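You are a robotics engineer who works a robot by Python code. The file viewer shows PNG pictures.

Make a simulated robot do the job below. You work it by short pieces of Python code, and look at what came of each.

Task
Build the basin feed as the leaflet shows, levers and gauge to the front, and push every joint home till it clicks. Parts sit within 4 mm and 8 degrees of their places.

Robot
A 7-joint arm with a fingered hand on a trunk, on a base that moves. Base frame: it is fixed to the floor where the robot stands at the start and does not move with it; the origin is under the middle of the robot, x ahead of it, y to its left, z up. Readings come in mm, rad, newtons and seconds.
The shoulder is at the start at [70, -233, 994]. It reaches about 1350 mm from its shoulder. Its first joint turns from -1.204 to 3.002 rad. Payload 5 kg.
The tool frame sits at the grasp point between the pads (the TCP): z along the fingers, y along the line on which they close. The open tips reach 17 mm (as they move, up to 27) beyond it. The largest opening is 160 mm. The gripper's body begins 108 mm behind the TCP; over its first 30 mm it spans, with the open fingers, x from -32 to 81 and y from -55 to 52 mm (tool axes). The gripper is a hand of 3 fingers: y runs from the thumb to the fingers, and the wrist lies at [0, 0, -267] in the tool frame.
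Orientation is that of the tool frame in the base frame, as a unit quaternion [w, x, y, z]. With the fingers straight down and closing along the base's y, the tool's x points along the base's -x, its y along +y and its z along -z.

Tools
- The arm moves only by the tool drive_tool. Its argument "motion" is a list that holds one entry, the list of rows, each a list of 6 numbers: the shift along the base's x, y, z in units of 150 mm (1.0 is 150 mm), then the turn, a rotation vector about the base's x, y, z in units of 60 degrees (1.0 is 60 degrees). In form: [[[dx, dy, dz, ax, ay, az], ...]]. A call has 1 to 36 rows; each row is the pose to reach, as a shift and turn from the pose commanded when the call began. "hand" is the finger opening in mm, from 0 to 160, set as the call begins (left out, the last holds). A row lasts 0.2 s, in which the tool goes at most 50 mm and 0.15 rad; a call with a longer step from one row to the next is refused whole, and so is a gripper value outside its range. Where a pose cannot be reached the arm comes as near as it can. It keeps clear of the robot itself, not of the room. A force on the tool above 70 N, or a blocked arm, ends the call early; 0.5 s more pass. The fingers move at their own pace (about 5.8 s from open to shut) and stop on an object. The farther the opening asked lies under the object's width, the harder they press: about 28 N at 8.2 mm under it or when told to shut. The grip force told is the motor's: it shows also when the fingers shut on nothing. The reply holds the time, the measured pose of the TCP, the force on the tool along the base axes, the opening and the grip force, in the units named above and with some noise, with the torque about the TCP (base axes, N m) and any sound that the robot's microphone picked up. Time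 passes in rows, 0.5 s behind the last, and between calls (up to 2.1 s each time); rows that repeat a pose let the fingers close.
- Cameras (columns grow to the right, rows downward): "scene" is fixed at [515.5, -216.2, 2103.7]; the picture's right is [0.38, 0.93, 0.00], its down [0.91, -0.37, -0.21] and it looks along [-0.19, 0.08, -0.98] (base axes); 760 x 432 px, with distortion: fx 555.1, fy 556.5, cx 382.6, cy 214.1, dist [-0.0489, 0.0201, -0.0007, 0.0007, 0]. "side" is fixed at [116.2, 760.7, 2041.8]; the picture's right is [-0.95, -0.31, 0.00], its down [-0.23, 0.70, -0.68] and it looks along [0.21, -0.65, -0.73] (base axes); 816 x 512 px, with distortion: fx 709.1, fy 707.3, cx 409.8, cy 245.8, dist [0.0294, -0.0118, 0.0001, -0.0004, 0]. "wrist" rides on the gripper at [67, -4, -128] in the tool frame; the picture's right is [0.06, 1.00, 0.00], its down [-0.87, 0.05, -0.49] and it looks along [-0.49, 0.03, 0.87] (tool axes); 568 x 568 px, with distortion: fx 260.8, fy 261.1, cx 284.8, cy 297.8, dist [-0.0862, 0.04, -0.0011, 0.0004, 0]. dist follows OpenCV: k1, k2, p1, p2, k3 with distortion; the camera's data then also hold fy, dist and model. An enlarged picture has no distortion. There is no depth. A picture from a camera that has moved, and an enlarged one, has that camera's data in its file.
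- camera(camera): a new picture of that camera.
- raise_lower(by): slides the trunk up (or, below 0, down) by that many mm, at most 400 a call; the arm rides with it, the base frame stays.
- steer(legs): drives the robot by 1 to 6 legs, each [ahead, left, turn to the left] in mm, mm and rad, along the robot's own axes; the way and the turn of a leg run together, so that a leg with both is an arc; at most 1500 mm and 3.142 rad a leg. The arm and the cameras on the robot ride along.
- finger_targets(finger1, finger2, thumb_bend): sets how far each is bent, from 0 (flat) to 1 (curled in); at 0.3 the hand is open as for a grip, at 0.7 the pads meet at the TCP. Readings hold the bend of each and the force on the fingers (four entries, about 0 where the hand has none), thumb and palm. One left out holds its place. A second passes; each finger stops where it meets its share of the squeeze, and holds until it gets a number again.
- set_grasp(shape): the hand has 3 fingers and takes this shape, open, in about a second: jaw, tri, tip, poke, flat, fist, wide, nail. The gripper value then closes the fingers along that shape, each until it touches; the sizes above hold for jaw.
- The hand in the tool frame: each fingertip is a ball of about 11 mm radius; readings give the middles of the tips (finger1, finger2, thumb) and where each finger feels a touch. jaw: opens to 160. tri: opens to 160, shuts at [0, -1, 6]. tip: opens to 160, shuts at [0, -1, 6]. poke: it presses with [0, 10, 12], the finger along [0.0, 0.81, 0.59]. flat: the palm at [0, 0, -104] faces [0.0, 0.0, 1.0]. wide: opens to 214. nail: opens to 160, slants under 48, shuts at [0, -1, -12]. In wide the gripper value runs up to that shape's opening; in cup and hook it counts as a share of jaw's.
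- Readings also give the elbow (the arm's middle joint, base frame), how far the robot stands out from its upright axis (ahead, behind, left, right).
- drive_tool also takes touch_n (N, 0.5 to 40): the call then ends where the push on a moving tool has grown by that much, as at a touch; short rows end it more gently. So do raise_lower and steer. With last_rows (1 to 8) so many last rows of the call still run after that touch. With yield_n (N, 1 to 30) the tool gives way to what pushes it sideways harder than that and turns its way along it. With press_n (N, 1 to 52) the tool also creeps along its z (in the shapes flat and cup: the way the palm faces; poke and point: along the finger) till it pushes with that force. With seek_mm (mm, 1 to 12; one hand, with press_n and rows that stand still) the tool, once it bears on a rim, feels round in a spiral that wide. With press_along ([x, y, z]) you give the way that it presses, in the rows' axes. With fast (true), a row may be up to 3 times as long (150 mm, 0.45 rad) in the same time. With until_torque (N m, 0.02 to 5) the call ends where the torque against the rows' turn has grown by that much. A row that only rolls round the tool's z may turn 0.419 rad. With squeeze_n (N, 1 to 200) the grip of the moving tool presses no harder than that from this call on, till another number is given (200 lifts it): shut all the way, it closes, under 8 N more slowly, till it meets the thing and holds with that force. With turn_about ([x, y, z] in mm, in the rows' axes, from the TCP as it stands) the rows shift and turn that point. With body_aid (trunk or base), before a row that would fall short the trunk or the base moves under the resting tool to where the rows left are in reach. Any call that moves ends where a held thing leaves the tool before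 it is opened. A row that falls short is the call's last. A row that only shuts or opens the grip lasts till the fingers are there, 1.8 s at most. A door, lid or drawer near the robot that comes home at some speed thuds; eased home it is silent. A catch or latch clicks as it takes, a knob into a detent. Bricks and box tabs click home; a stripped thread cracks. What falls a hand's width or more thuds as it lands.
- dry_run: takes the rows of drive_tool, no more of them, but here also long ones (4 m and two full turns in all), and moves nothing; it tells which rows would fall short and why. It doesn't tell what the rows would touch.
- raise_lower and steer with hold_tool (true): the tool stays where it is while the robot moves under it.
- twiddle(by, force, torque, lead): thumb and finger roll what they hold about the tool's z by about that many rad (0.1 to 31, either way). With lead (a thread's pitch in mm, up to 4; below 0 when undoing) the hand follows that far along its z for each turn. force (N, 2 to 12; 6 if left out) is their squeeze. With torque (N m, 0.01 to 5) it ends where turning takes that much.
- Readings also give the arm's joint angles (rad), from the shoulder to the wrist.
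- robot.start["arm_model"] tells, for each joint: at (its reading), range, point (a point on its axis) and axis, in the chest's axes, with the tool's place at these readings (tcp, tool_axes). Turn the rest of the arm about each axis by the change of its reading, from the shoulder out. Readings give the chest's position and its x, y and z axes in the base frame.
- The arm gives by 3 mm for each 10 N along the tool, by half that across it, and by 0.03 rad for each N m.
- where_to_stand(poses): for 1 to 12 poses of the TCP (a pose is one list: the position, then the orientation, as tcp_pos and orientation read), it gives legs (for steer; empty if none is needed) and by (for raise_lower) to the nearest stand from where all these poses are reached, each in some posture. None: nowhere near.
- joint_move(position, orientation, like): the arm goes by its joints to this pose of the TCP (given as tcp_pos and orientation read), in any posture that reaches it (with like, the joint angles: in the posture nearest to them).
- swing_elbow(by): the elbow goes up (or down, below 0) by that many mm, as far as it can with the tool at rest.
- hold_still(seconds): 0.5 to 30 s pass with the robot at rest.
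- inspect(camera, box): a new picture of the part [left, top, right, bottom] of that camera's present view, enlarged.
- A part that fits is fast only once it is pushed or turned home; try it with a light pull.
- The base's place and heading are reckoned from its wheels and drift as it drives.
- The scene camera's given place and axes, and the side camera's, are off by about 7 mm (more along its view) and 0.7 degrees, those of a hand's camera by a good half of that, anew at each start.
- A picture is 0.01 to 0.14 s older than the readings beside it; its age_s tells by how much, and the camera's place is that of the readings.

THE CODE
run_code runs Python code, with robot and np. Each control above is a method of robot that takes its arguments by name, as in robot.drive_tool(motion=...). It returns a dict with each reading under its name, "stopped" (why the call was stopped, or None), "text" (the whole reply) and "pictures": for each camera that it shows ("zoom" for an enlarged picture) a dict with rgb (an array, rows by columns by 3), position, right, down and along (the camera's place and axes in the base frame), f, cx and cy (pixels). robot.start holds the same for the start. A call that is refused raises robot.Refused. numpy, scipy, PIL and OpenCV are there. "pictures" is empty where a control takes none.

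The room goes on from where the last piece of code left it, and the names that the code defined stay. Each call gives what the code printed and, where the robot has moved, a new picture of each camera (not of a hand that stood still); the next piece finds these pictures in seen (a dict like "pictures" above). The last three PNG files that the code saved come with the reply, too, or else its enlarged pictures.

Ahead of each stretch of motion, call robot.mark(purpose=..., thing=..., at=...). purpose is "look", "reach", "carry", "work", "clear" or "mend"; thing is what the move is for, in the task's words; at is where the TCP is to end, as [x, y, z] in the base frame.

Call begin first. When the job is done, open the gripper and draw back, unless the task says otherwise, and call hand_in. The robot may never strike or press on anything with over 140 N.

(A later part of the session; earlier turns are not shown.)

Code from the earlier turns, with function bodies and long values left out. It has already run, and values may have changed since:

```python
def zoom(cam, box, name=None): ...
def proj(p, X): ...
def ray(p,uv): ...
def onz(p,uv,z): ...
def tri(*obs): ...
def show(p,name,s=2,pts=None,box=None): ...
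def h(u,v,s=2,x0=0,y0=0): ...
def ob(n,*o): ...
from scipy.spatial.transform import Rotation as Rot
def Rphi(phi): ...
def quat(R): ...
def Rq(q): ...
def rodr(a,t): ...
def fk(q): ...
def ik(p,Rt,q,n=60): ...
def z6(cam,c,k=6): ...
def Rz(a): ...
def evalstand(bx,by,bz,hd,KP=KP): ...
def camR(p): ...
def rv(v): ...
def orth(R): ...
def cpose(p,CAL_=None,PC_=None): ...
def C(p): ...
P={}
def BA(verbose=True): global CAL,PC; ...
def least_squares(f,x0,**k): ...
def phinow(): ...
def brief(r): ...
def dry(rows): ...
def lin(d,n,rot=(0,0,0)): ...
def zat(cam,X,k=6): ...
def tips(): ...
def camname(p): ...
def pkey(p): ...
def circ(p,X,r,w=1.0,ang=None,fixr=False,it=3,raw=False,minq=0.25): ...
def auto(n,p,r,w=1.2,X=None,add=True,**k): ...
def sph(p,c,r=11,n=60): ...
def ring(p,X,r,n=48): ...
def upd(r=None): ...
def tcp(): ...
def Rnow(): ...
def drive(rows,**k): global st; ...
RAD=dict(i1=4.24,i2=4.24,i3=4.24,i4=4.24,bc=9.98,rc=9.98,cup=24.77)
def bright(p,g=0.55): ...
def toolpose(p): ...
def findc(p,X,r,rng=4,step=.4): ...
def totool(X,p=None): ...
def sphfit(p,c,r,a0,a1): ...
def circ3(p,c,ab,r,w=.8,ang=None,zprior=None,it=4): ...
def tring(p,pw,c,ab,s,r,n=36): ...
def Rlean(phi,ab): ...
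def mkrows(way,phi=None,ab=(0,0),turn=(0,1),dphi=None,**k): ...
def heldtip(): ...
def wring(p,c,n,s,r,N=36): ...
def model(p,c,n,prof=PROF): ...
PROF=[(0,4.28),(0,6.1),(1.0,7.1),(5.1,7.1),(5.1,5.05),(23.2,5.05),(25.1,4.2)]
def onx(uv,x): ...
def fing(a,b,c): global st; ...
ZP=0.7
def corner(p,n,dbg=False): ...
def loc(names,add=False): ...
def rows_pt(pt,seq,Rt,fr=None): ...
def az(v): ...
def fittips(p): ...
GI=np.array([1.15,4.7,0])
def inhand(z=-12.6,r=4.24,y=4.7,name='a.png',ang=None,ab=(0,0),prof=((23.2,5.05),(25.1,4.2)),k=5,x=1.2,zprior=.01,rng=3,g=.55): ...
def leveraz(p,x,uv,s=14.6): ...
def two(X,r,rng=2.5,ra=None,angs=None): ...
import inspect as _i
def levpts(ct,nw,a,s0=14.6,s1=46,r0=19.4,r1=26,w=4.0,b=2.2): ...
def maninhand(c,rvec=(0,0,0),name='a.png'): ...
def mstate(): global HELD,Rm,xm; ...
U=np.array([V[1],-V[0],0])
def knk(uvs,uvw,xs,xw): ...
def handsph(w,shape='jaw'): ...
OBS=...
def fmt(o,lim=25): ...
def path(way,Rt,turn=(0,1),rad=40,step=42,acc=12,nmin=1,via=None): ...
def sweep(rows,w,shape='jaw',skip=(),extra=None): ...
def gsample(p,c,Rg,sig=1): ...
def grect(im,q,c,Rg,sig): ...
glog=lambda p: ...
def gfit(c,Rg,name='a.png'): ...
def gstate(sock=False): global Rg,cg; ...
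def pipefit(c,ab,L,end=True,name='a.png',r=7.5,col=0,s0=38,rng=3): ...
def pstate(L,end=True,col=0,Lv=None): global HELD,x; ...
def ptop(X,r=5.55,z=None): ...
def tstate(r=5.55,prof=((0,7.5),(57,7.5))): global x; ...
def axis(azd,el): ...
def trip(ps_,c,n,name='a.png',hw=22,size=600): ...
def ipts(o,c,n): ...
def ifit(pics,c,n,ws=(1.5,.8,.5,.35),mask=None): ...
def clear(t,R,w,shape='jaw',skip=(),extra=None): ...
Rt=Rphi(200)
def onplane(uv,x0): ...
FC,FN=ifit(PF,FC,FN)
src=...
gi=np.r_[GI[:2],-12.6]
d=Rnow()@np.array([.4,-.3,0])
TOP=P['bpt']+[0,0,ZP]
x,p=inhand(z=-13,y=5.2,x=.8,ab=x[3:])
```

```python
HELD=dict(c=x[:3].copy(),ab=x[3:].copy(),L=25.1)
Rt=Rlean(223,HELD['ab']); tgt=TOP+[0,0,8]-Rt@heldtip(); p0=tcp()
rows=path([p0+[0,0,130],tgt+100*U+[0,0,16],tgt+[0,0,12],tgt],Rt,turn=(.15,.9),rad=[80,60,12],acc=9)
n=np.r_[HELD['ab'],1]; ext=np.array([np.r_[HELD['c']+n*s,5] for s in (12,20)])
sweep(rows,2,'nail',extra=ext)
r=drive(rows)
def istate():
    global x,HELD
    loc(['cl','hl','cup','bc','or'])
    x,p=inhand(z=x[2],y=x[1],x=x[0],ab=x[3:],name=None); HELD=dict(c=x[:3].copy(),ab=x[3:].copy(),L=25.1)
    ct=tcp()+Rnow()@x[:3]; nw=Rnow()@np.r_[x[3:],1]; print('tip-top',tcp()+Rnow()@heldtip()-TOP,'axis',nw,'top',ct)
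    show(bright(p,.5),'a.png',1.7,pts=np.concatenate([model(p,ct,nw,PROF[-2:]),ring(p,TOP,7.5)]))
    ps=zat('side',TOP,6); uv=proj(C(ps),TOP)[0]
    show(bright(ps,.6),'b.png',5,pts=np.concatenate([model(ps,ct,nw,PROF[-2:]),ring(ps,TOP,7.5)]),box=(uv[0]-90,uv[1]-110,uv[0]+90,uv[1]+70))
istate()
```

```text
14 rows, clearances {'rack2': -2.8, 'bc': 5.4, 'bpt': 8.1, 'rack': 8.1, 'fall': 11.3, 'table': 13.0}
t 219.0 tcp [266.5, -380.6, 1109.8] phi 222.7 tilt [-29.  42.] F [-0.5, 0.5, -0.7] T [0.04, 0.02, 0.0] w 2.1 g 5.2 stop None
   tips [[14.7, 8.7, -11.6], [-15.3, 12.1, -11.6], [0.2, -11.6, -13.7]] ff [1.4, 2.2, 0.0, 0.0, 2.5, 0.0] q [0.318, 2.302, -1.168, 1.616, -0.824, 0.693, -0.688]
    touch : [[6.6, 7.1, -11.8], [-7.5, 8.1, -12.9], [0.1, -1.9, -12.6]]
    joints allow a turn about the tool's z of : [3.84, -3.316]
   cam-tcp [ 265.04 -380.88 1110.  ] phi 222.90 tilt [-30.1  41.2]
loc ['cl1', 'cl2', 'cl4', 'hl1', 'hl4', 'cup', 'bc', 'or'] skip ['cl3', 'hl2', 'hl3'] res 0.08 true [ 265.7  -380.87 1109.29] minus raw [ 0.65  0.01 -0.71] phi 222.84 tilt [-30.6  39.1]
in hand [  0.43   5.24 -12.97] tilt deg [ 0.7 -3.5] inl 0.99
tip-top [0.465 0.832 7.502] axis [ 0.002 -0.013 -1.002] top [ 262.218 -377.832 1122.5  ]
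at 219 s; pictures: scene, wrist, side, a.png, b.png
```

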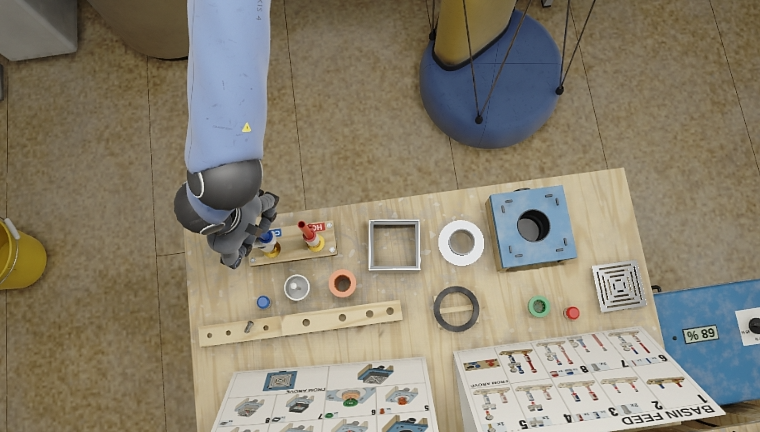

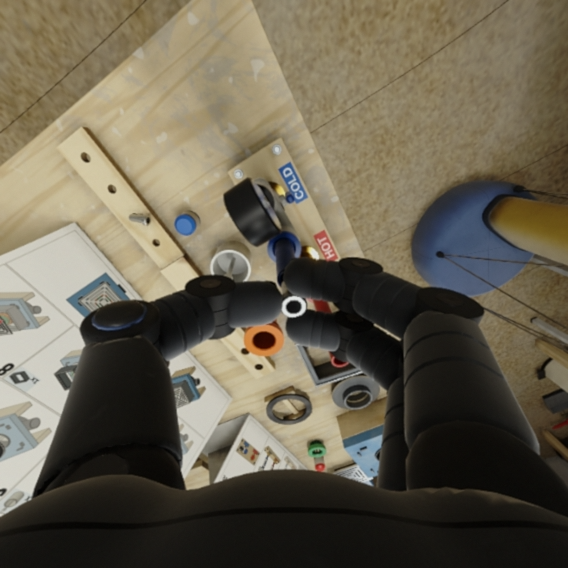

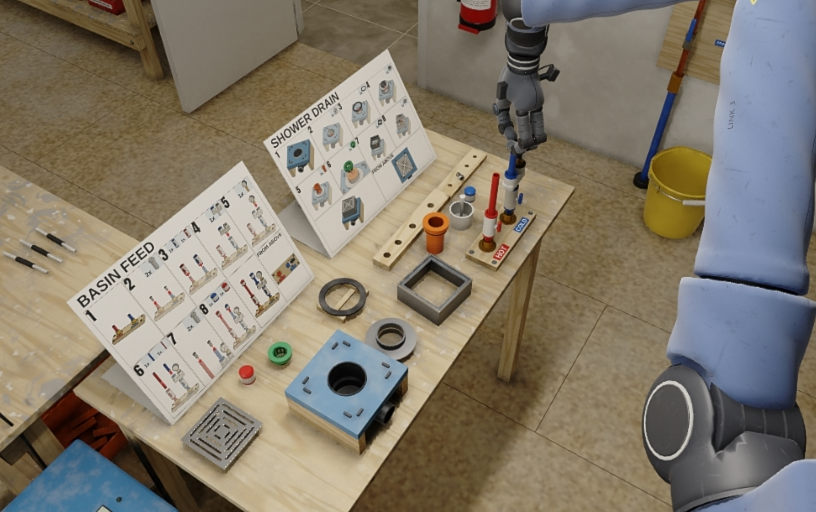

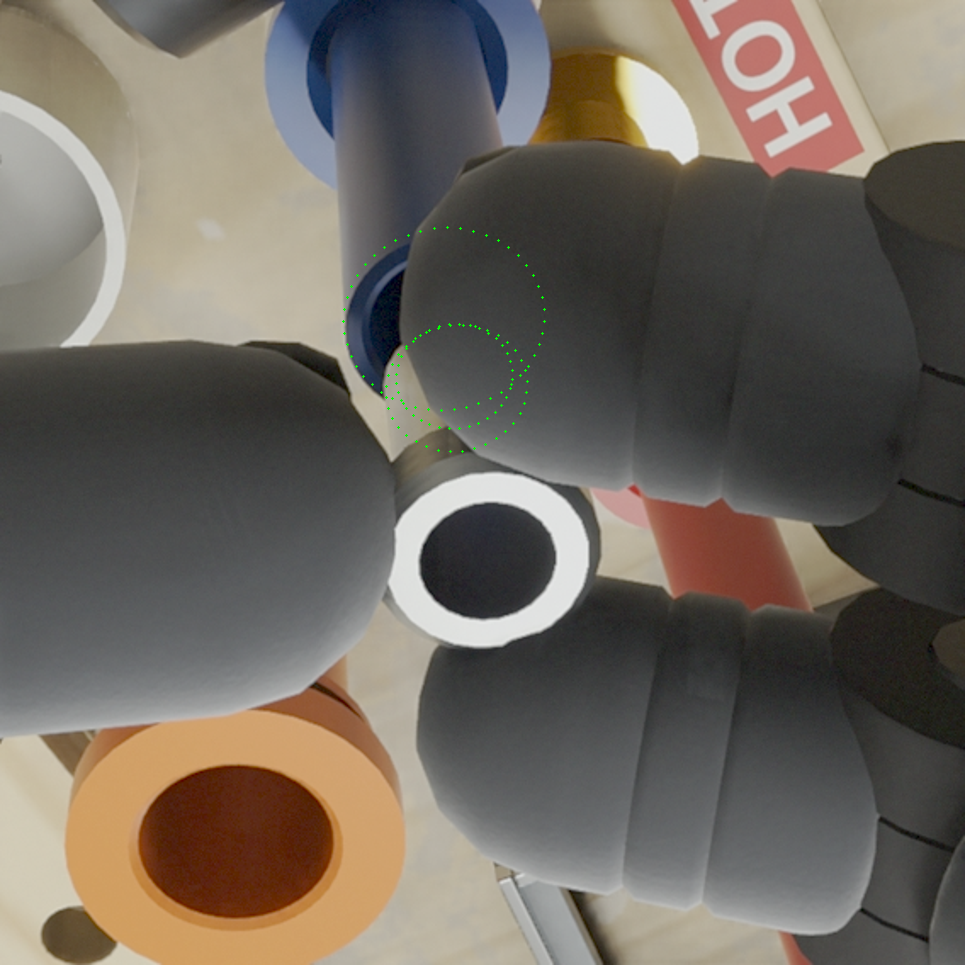

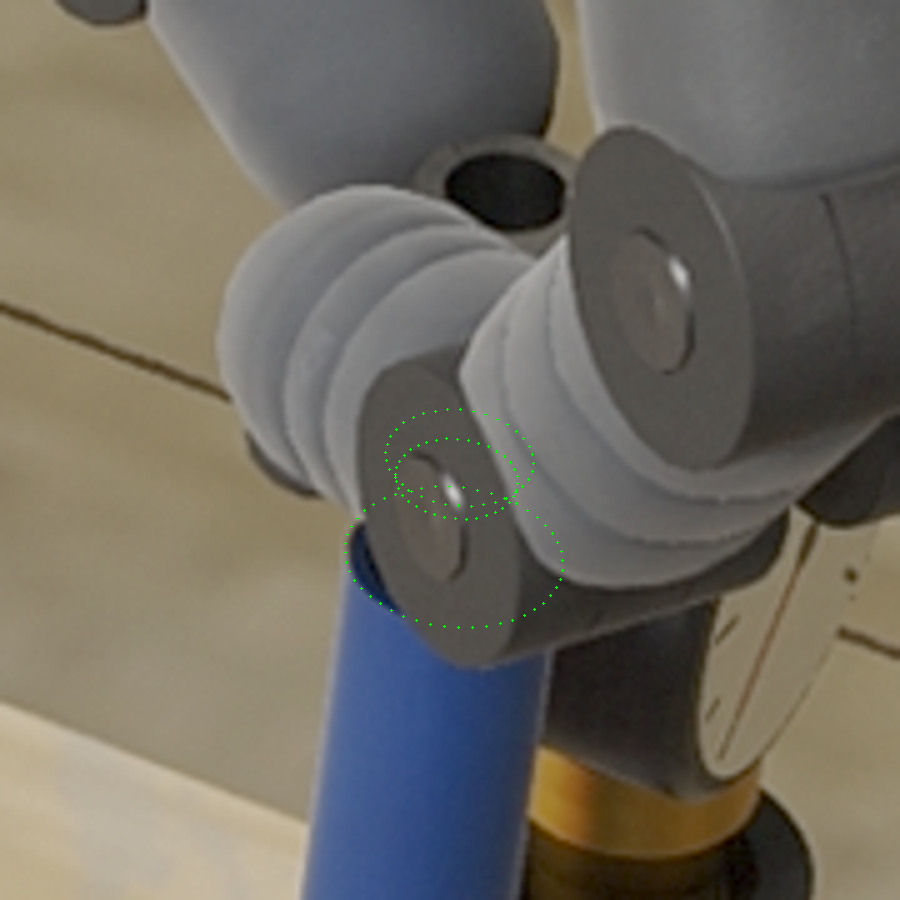

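```python
TOP=TOP+[.15,.3,-.3]
Rt=Rlean(223,HELD['ab']); tip=heldtip()
robot.mark(purpose='work',thing='pipe insert',at=[float(v) for v in TOP+[0,0,-20]-Rt@tip])
r=drive(rows_pt(tip,[TOP+[0,0,z] for z in (5,2,-1,-4,-8,-12,-16,-19,-21.2)],Rt,fr=[.6,1]),touch_n=5)
istate()
```

```text
t 221.1 tcp [265.2, -381.1, 1081.4] phi 223.0 tilt [-26.  54.] F [0.3, -0.8, 2.7] T [0.0, 0.05, 0.0] w 2.7 g 5.1 stop None
   tips [[14.9, 9.1, -12.8], [-14.6, 11.8, -13.5], [0.2, -11.6, -13.7]] ff [1.9, 2.8, 0.0, 0.0, 3.2, 0.0] q [0.33, 2.269, -1.192, 1.613, -0.803, 0.674, -0.688]
    touch : [[7.0, 6.5, -10.3], [-6.8, 7.3, -11.2], [-0.3, -1.9, -11.3]]
    joints allow a turn about the tool's z of : [3.84, -3.316]
   cam-tcp [ 265.2  -380.93 1082.02] phi 223.16 tilt [-27.9  54.1]
loc ['cl1', 'cl2', 'cl4', 'hl1', 'hl4', 'bc'] skip ['cl3', 'hl2', 'hl3', 'cup', 'or'] res 0.07 true [ 265.16 -381.44 1082.2 ] minus raw [-0.04 -0.52  0.18] phi 223.13 tilt [-28.2  53. ]
in hand [  0.45   5.4  -13.3 ] tilt deg [ 0.9 -3.8] inl 0.99
tip-top [ -0.3     0.009 -18.921] axis [ 0.005 -0.007 -1.002] top [ 261.525 -378.527 1095.778]
at 221 s; pictures: scene, wrist, side, a.png, b.png
```

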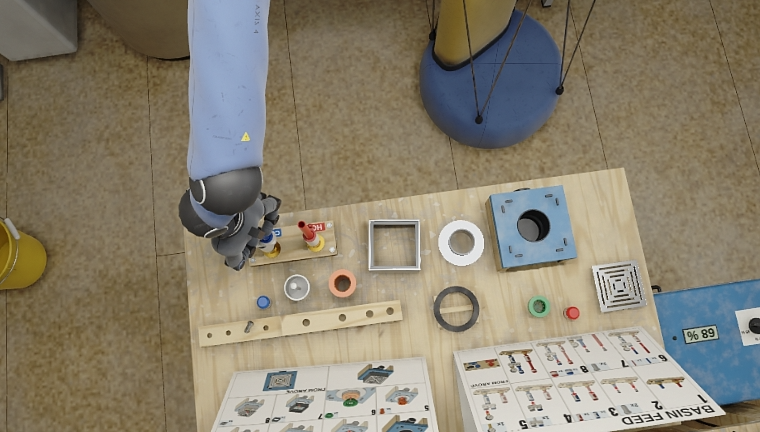

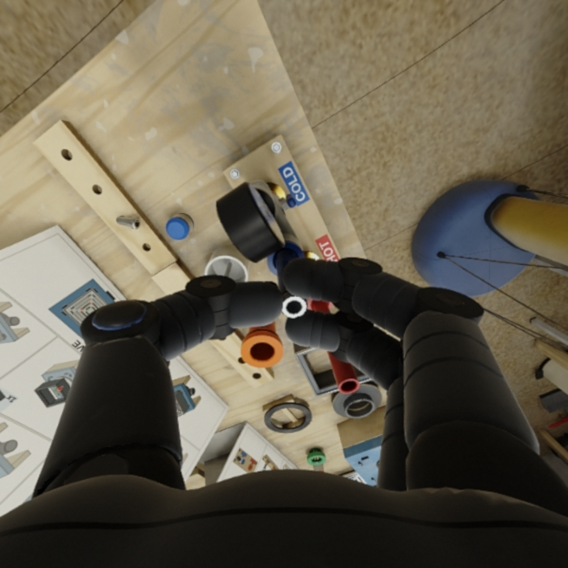

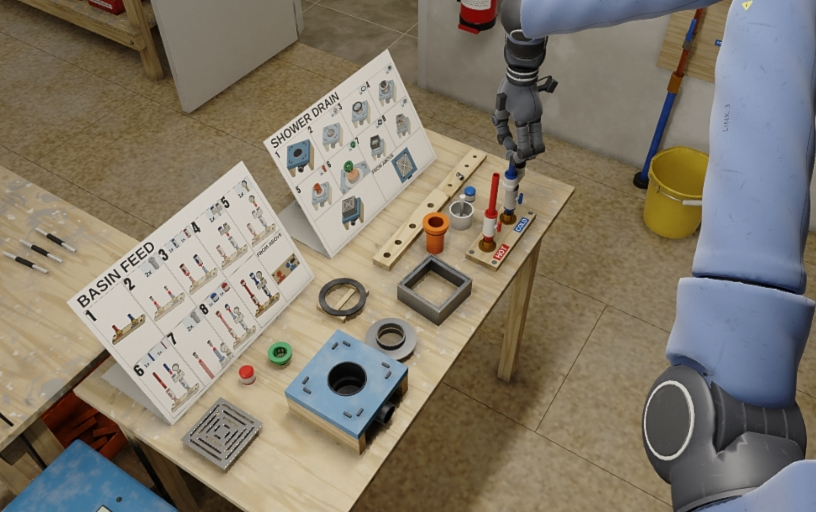

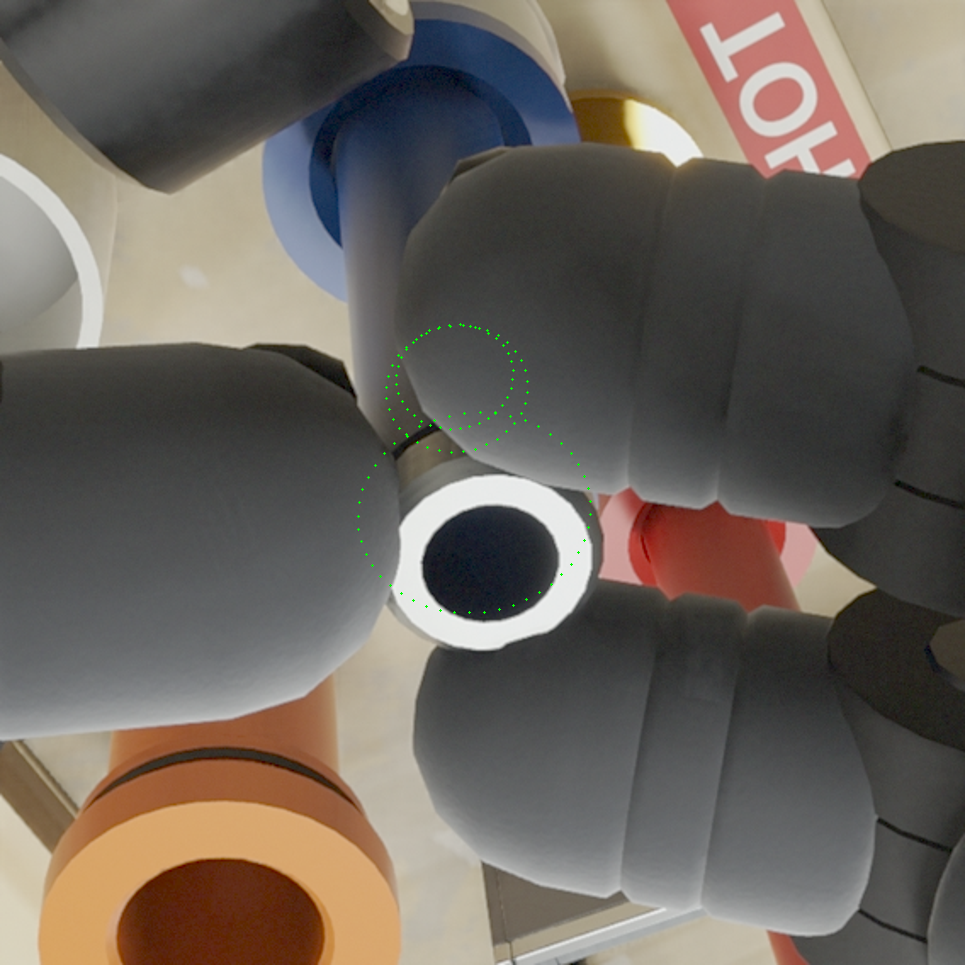

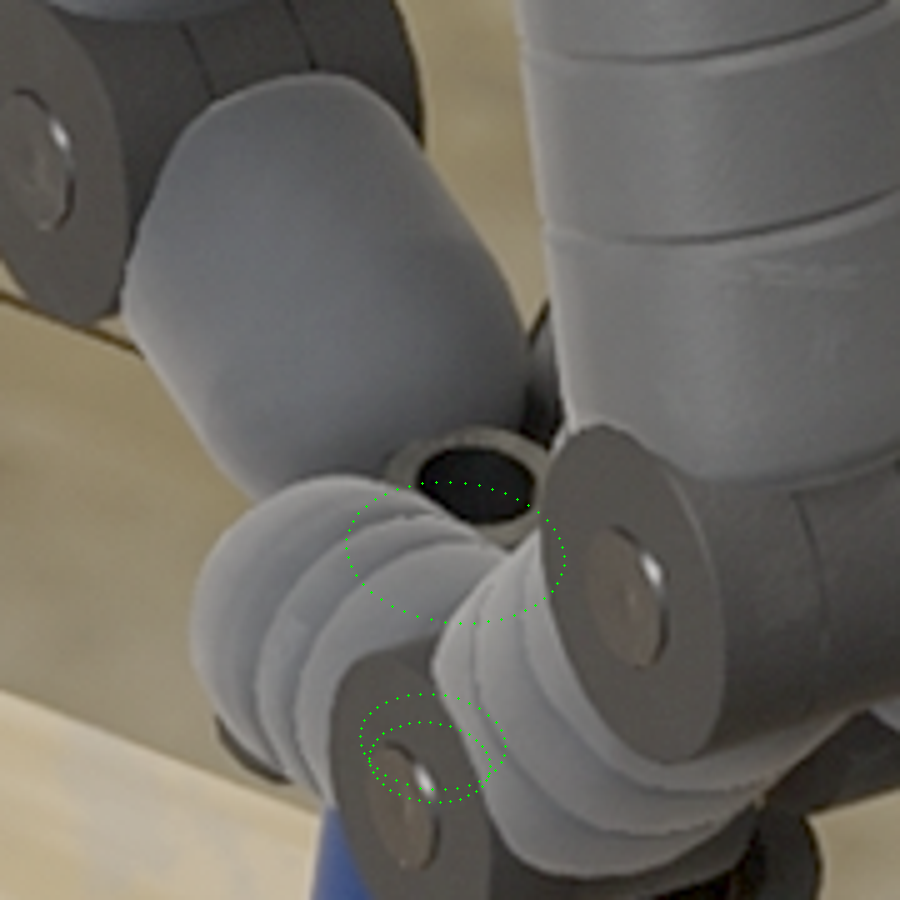

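```python
robot.mark(purpose='clear',thing='pipe insert',at=[float(v) for v in tcp()+[0,0,32]])
r=drive([np.r_[np.array([0,0,s])/150,0,0,0] for s in (0,.5,4,17,32)],hand=19,squeeze_n=25)
loc(['cl','hl','cup','bc','or'])
P['bi']=ptop([261.6,-378.5,1094.6],r=4.24); OBS['bpt']=(P['bi'],7.5)
pz=z6('wrist',(283,300),3.3)
tp,E=fittips(pz); show(bright(pz,.45),'a.png',2,pts=E)
ps=zat('side',TOP,6); uv=proj(C(ps),TOP)[0]; show(bright(ps,.6),'b.png',5,box=(uv[0]-90,uv[1]-110,uv[0]+90,uv[1]+70))
A_=np.radians(26.3); eT=np.array([np.cos(A_),np.sin(A_),0]); dT=np.array([-np.sin(A_),np.cos(A_),0])
Rp=Rphi(az(-FN)+26.3); print(az(Rp@eT),az(-FN))
cF=np.array([-6.3,-.7,-5.6]); tp_=FC+3*FN-Rp@cF; print(tp_,fmt(clear(tp_,Rp,19,'nail'),40))
nT=Rp.T@FN
def Rplace(psi,nT):
    zT=np.array([0,0,1.]); a=zT-nT*(zT@nT); a/=np.linalg.norm(a); w=axis(psi,0); dn=np.array([0,0,-1.])
    return np.c_[dn,w,np.cross(dn,w)]@np.c_[nT,a,np.cross(nT,a)].T
for psi in (195,210,230,250,280,310,340,370):
    Rf=Rplace(psi,nT); tf=P['rpt']+[0,0,3]-Rf@cF
    rw=np.r_[(tf-tcp())/150,Rot.from_matrix(Rf@Rnow().T).as_rotvec()/np.radians(60)]
    print(psi,'turn from pick %.0f'%np.degrees(Rot.from_matrix(Rf@Rp.T).magnitude()),fmt(clear(tf,Rf,19,'nail',skip=('rpt',)),60),robot.dry_run(motion=[[[float(v) for v in rw]]])['text'].split('fingertips')[0])
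```

```text
t 223.2 tcp [265.8, -382.4, 1112.6] phi 223.0 tilt [-26.  54.] F [1.0, 0.5, 1.5] T [0.02, -0.03, 0.0] w 18.7 g 0.2 stop None
   tips [[15.0, 19.7, -11.8], [-15.4, 20.5, -12.0], [0.1, -20.8, -13.2]] ff [0.0, 0.0, 0.0, 0.1, 0.1, 0.0] q [0.314, 2.302, -1.168, 1.606, -0.822, 0.712, -0.7]
    joints allow a turn about the tool's z of : [3.84, -3.316]
   cam-tcp [ 266.02 -382.08 1112.19] phi 223.20 tilt [-26.7  52.7]
loc ['cl1', 'cl2', 'cl4', 'hl1', 'hl4', 'cup', 'bc'] skip ['cl3', 'hl2', 'hl3', 'or'] res 0.08 true [ 265.7  -381.96 1112.95] minus raw [-0.32  0.12  0.76] phi 223.16 tilt [-26.8  52. ]
in hand [ 1.24  4.2  18.45] tilt deg [ 1.1 -2. ] inl 0.99
top [ 261.42 -378.79 1094.75] on z [ 261.46 -378.73 1094.6 ] axis [-0.016  0.014 -1.001]
  tip [16.48 20.1  -9.59] 10.18
  tip [-13.52  20.21  -9.31] 10.28
  tip [  1.36 -20.71 -11.13] 11.43
128.90794427533524 128.9079442753352
[ 389.441 -493.118  874.988] {'rack2': 0.0, 'bc': 0.1, 'fall': 3.8, 'rack': 12.1, 'table': 14.8, 'cup': 32.4}
195 turn from pick 99 {'bpt': 38.5, 'mb': 53.8} would fall short: row 1 (row 1: joint 1, 5 at its end (1 is at the shoulder); short by 4.0 mm and 0.087 rad; another posture of the arm reaches the last pose; with body_aid the robot looks for a place from which the rows are in reach)

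210 turn from pick 107 {'bpt': 51.0} every row is in reach

230 turn from pick 121 {'bpt': 58.3} every row is in reach

250 turn from pick 135 {} every row is in reach

280 turn from pick 158 {'bpt': 59.7} every row is in reach

310 turn from pick 179 {'bpt': 43.3} would fall short: row 1 (row 1: joint 5, 7 at its end (1 is at the shoulder); short by 3.0 mm and 0.087 rad; another posture of the arm reaches the last pose; with body_aid the robot looks for a place from which the rows are in reach)

340 turn from pick 156 {'bpt': 21.4, 'gauge': 54.1} would fall short: row 1 (row 1: joint 5, 7 at its end (1 is at the shoulder); short by 13.0 mm and 0.401 rad; another posture of the arm reaches the last pose; with body_aid the robot looks for a place from which the rows are in reach)

370 turn from pick 133 {'bpt': 14.6, 'gauge': 41.0} would fall short: row 1 (row 1: joint 5, 7 at its end (1 is at the shoulder); short by 17.0 mm and 0.541 rad; another posture of the arm reaches the last pose; with body_aid the robot looks for a place from which the rows are in reach)
at 223 s; pictures: scene, wrist, side, a.png, b.png
```

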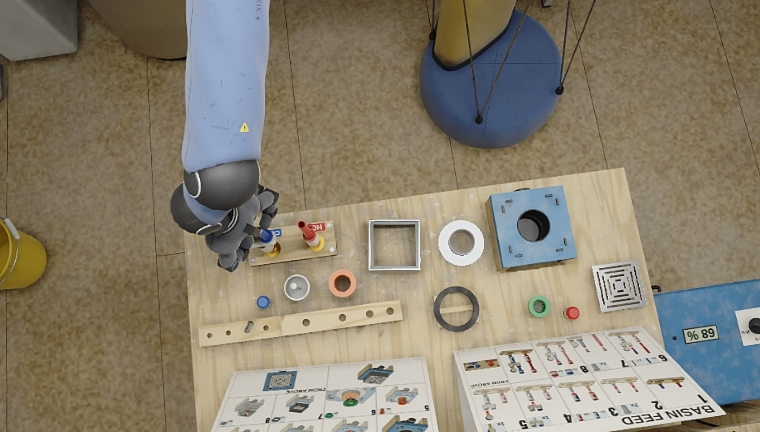

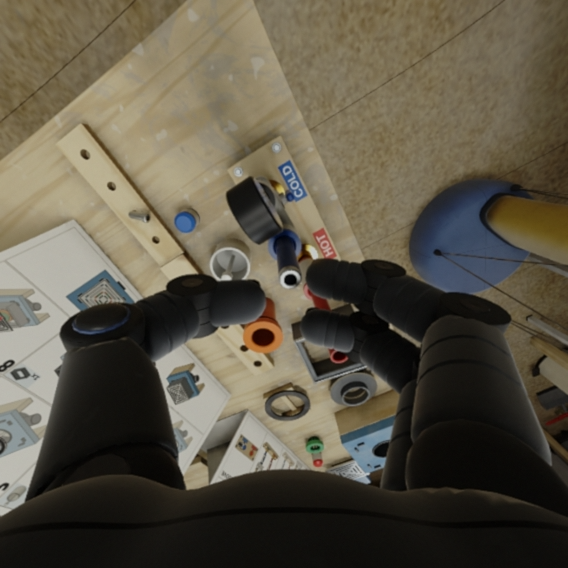

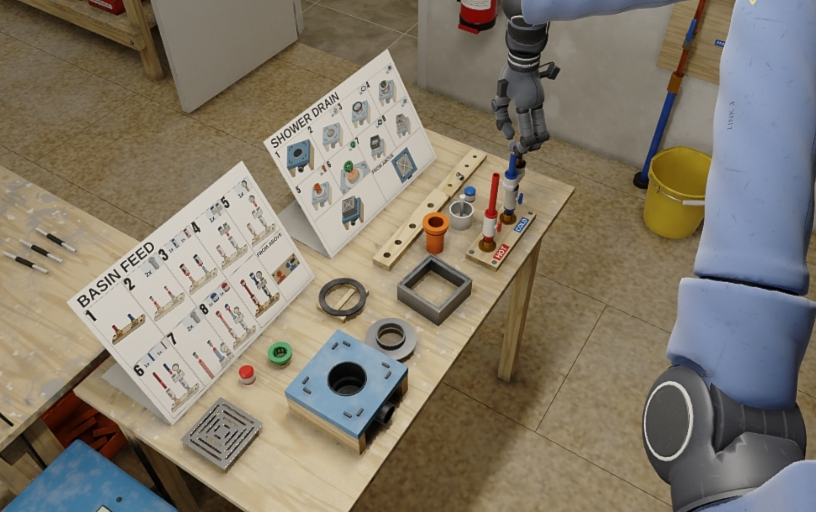

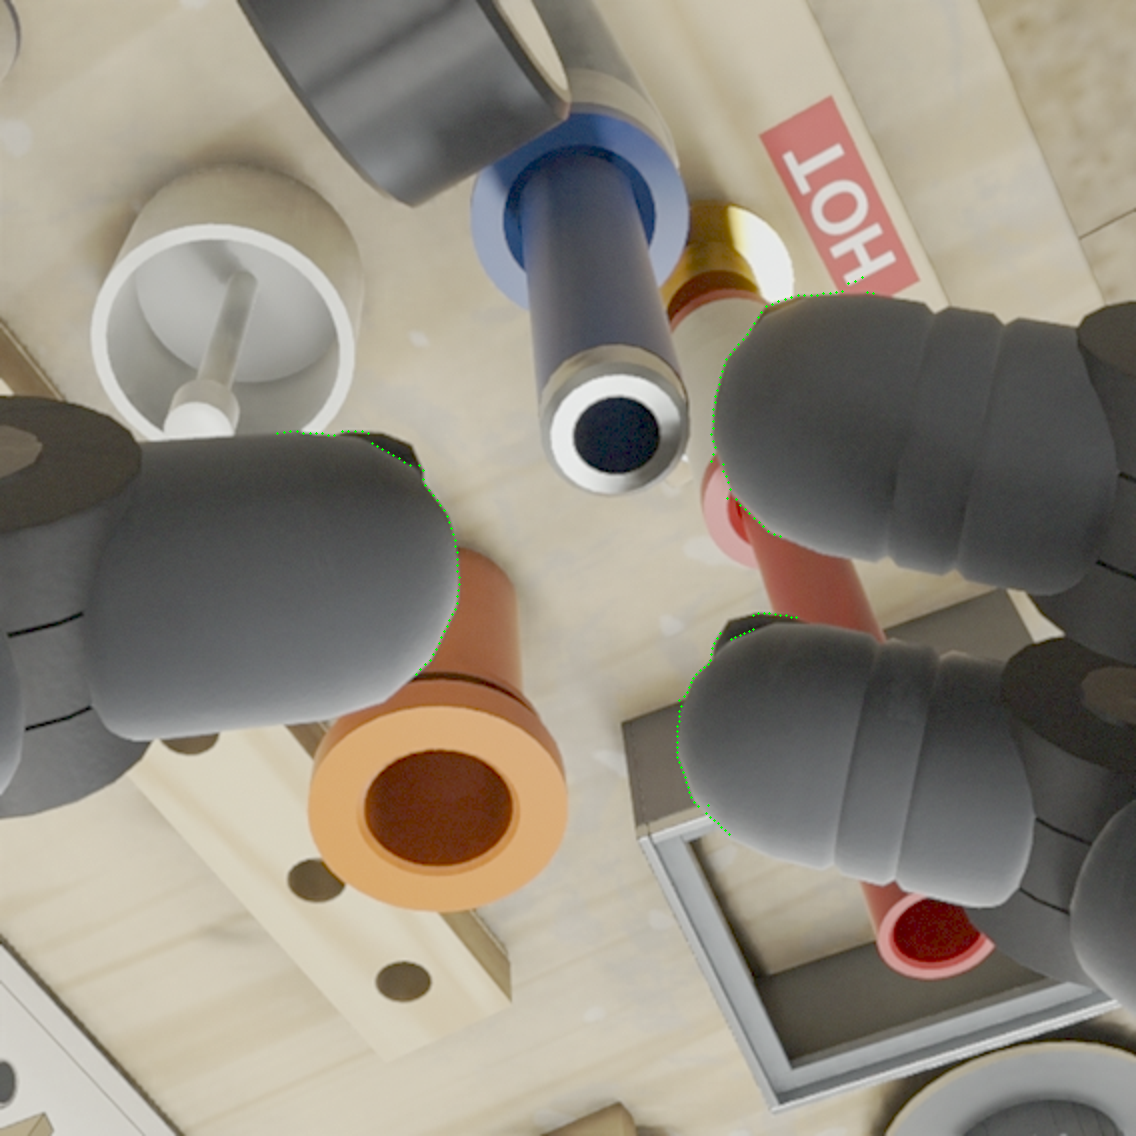

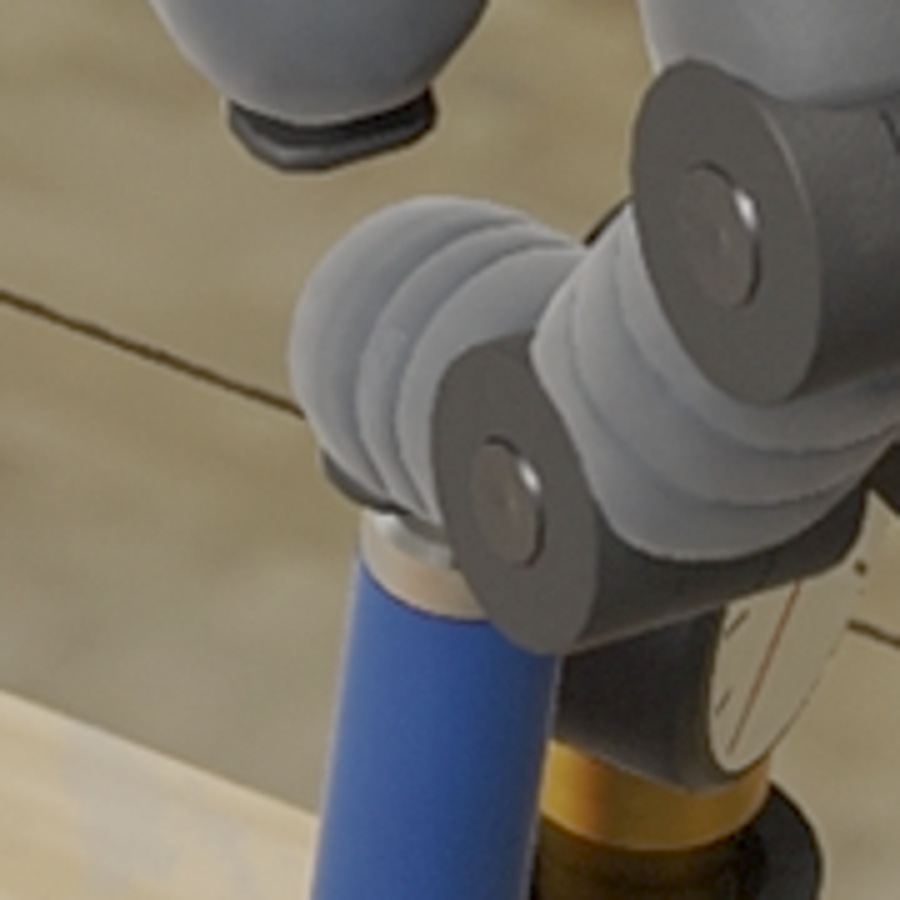

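```python
Rp=Rphi(az(-FN)+25.5); nT=Rp.T@FN
cF=np.array([-6.35,.1,-5.6]); tp_=FC+3.0*FN-Rp@cF; print(tp_,fmt(clear(tp_,Rp,14.5,'nail'),40))
rows=path([tcp()+[85,-45,0],tp_+[0,0,120],tp_+[0,0,19]],Rp,turn=(0.1,.85),rad=[50,60],acc=11); sweep(rows,19,'nail')
def rowof(t,R): return np.r_[(t-tcp())/150,Rot.from_matrix(R@Rnow().T).as_rotvec()/np.radians(60)]
for psi in (235,250,265):
    Rf=Rplace(psi,nT); tf=P['rpt']+[0,0,3]-Rf@cF; w=Rot.from_matrix(Rf@Rp.T).as_rotvec()
    ch=[rowof(tp_+[0,0,120],Rp),rowof(tp_,Rp),rowof(tp_+[0,0,110],rv(w*.1)@Rp),rowof(np.array([390,-400,1120.]),rv(w*.5)@Rp),rowof(tf+[50,0,45],rv(w*.85)@Rp),rowof(tf+[0,0,35],Rf),rowof(tf,Rf)]
    print(psi,end=' '); dry(ch)
```

```text
[ 389.097 -493.743  874.988] {'rack2': 0.0, 'bc': 0.4, 'fall': 1.1, 'rack': 14.3, 'table': 14.8, 'cup': 33.8}
15 rows, clearances {'bc': 8.0, 'fall': 13.0, 'bpt': 17.2, 'rack2': 18.4}
235 7 every row is in reach
fingertips at the last pose, as now bent (base frame): [[273.0, -294.0, 1119.0], [265.0, -282.0, 1093.0], [302.0, -306.0, 1089.0]]
250 7 every row is in reach
fingertips at the last pose, as now bent (base frame): [[272.0, -296.0, 1119.0], [261.0, -287.0, 1093.0], [303.0, -300.0, 1089.0]]
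265 7 every row is in reach
fingertips at the last pose, as now bent (base frame): [[271.0, -298.0, 1119.0], [259.0, -292.0, 1093.0], [302.0, -294.0, 1089.0]]
at 223 s; pictures: scene, wrist, side
```

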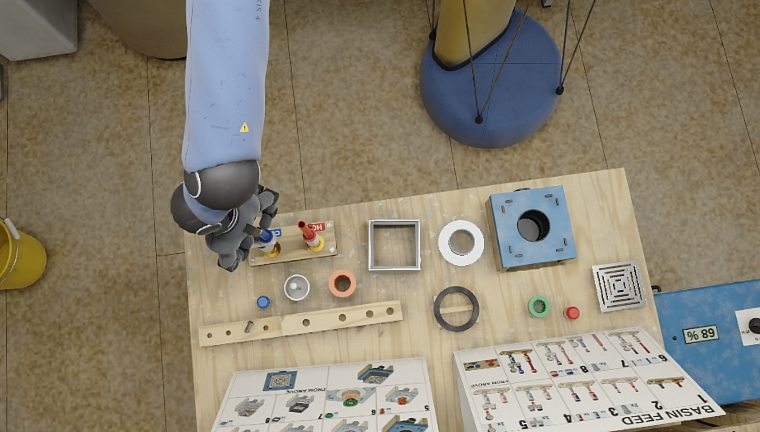

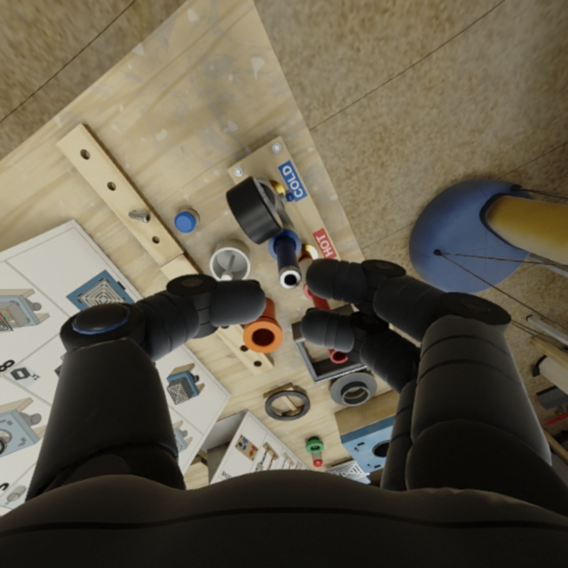

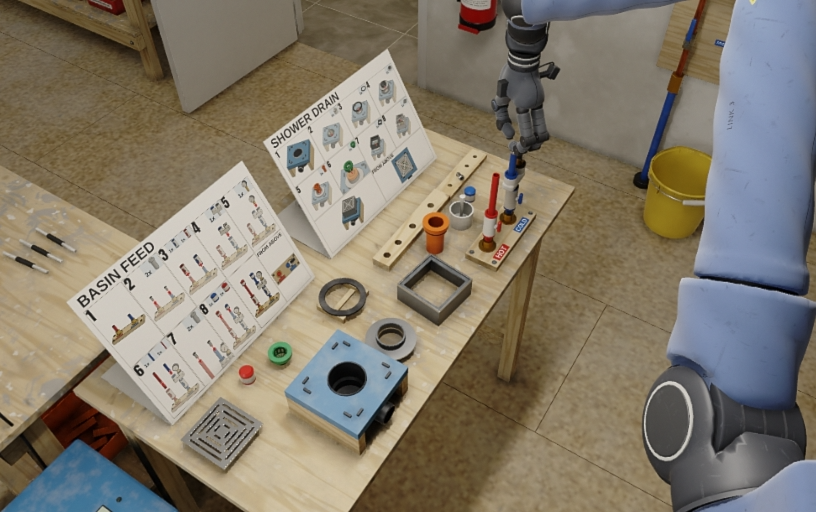

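```python
robot.mark(purpose='mend',thing='pipe insert that fell on the rack',at=[float(v) for v in tp_])
r=drive(rows,hand=15.5)
for k_,nm in (('i4','h4'),('i2','h2'),('i1','h1')): P[nm]=np.r_[P[k_][:2],872.8]
loc(['cl','hl','cup','bc'])
def fstate(name='a.png'):
    pz=z6('wrist',(277,303),3.6); t,R=toolpose(pz)
    tp,E=fittips(pz); print('flange in tool',totool(FC+3*FN).round(2),'axis',(FN@Rnow()).round(3))
    for b in (tp[1],tp[2]): d=t+R@b-FC; print('  ball s %.2f radial %.2f height over rack %.2f'%(d@FN,np.linalg.norm(d-FN*(d@FN)),(t+R@b)[2]-872.8))
    show(bright(pz,.45),name,2,pts=np.concatenate([E,model(pz,FC,FN)])); return pz
pz=fstate()
```

```text
t 227.3 tcp [387.5, -493.3, 894.1] phi 154.2 tilt [1. 4.] F [0.1, -0.4, -0.8] T [0.01, 0.05, 0.01] w 15.0 g 0.1 stop None
   tips [[15.3, 18.2, -12.0], [-14.7, 18.1, -12.0], [-0.6, -20.4, -14.0]] ff [0.0, 0.0, 0.0, 0.0, 0.1, 0.0] q [0.248, 1.787, -0.995, 1.033, -0.998, 0.539, 0.25]
    joints allow a turn about the tool's z of : [2.967, -4.712]
   cam-tcp [ 387.98 -493.42  893.33] phi 154.24 tilt [-0.3  2.1]
loc ['cup', 'bc'] skip [] res 0.01 true [ 388.21 -494.8   893.48] minus raw [ 0.22 -1.38  0.15] phi 154.22 tilt [-0.2  1.5]
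  tip [16.71 17.07 -9.53] 9.84
  tip [-13.42  17.51  -9.69] 10.1
  tip [  1.66 -18.89 -11.15] 10.96
flange in tool [-6.7   1.44 12.89] axis [-0.884 -0.418  0.21 ]
  ball s -2.53 radial 27.97 height over rack 30.38
  ball s -0.94 radial 32.34 height over rack 31.81
at 227 s; pictures: scene, wrist, side, a.png
```

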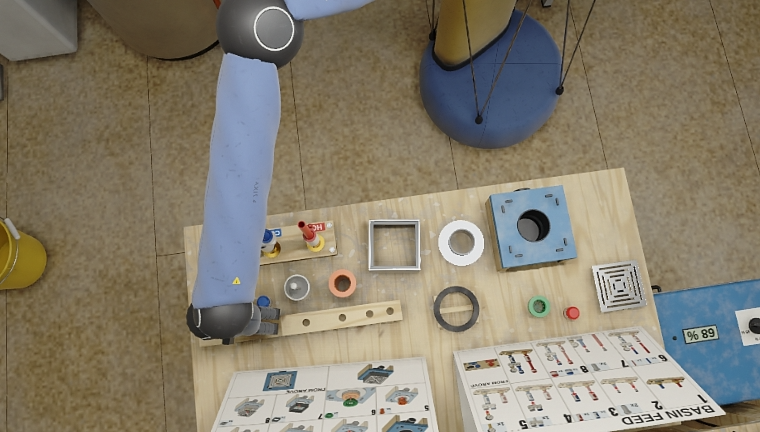

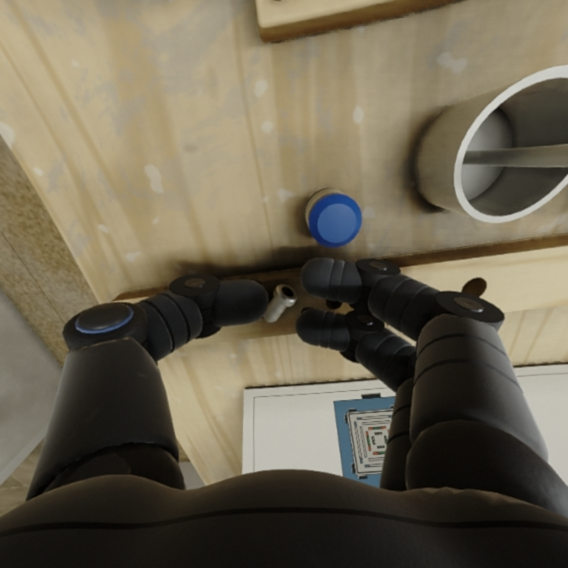

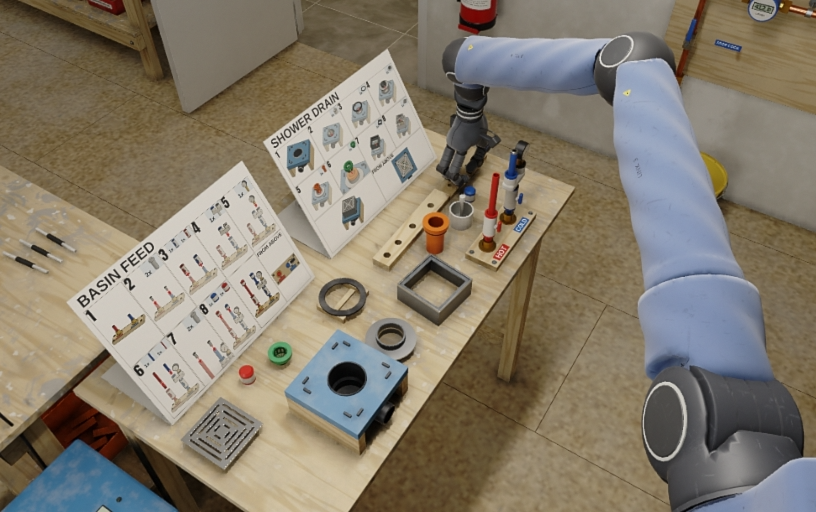

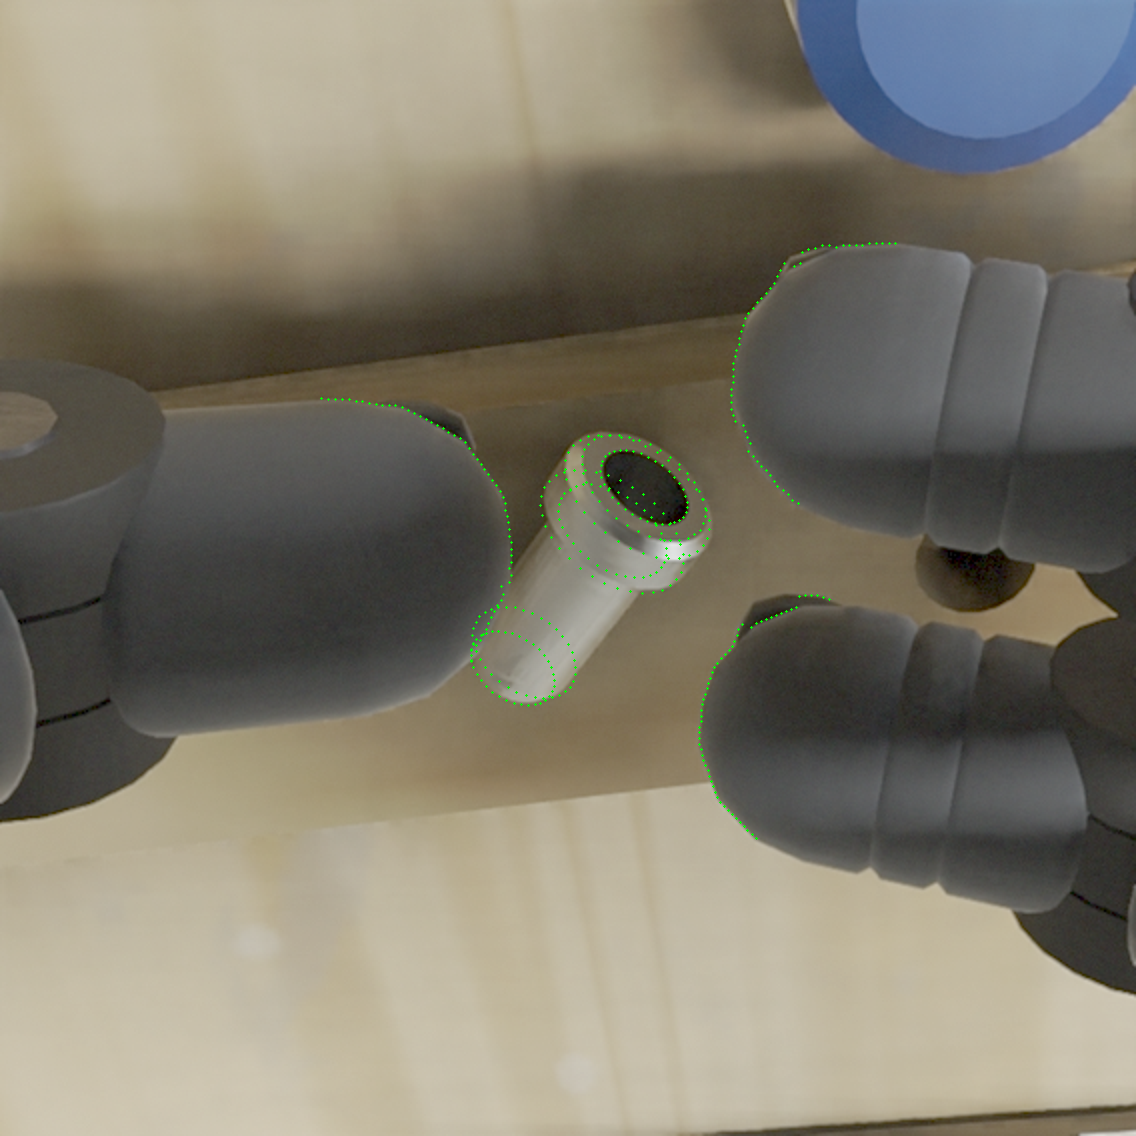

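```python
Rp=Rphi(155.0); cF=np.array([-5.25,.05,-5.8])
print(fmt(clear(FC+3*FN-Rp@cF,Rp,15,'nail')))
r=drive(rows_pt(cF,[FC+3*FN+[0,0,z] for z in (15,11,7,4,1.8,.5,0)],Rp,fr=[.7,1]),touch_n=2)
loc(['cup','bc']); pz=fstate()
```

```text
{'rack2': -0.2, 'bc': 1.3, 'fall': 1.8, 'rack': 14.1, 'table': 14.6}
t 228.9 tcp [390.8, -492.5, 873.4] phi 154.9 tilt [5. 3.] F [-0.9, -0.1, 0.4] T [-0.02, -0.04, 0.0] w 15.0 g 0.1 stop None
   tips [[15.3, 18.2, -12.0], [-14.7, 18.1, -12.0], [-0.6, -20.4, -14.0]] ff [0.1, 0.6, 0.1, 0.0, 0.0, 0.1] q [0.244, 1.766, -1.004, 1.025, -0.97, 0.534, 0.248]
    touch : [None, [-15.6, 18.3, -0.7], None]
    joints allow a turn about the tool's z of : [2.967, -4.538]
   cam-tcp [ 391.02 -493.83  872.93] phi 155.04 tilt [5.1 3.8]
loc ['bc'] skip [] res 0.00 true [ 390.66 -493.55  872.83] minus raw [-0.36  0.28 -0.1 ] phi 155.04 tilt [4.9 3.9]
  tip [16.52 17.24 -9.64] 10.05
  tip [-13.34  17.18  -9.57] 9.78
  tip [  1.34 -19.37 -11.41] 11.53
flange in tool [-5.04 -0.76 -7.75] axis [-0.877 -0.432  0.211]
  ball s 2.15 radial 19.83 height over rack 9.74
  ball s 4.66 radial 19.94 height over rack 11.33
at 229 s; pictures: scene, wrist, side, a.png
```

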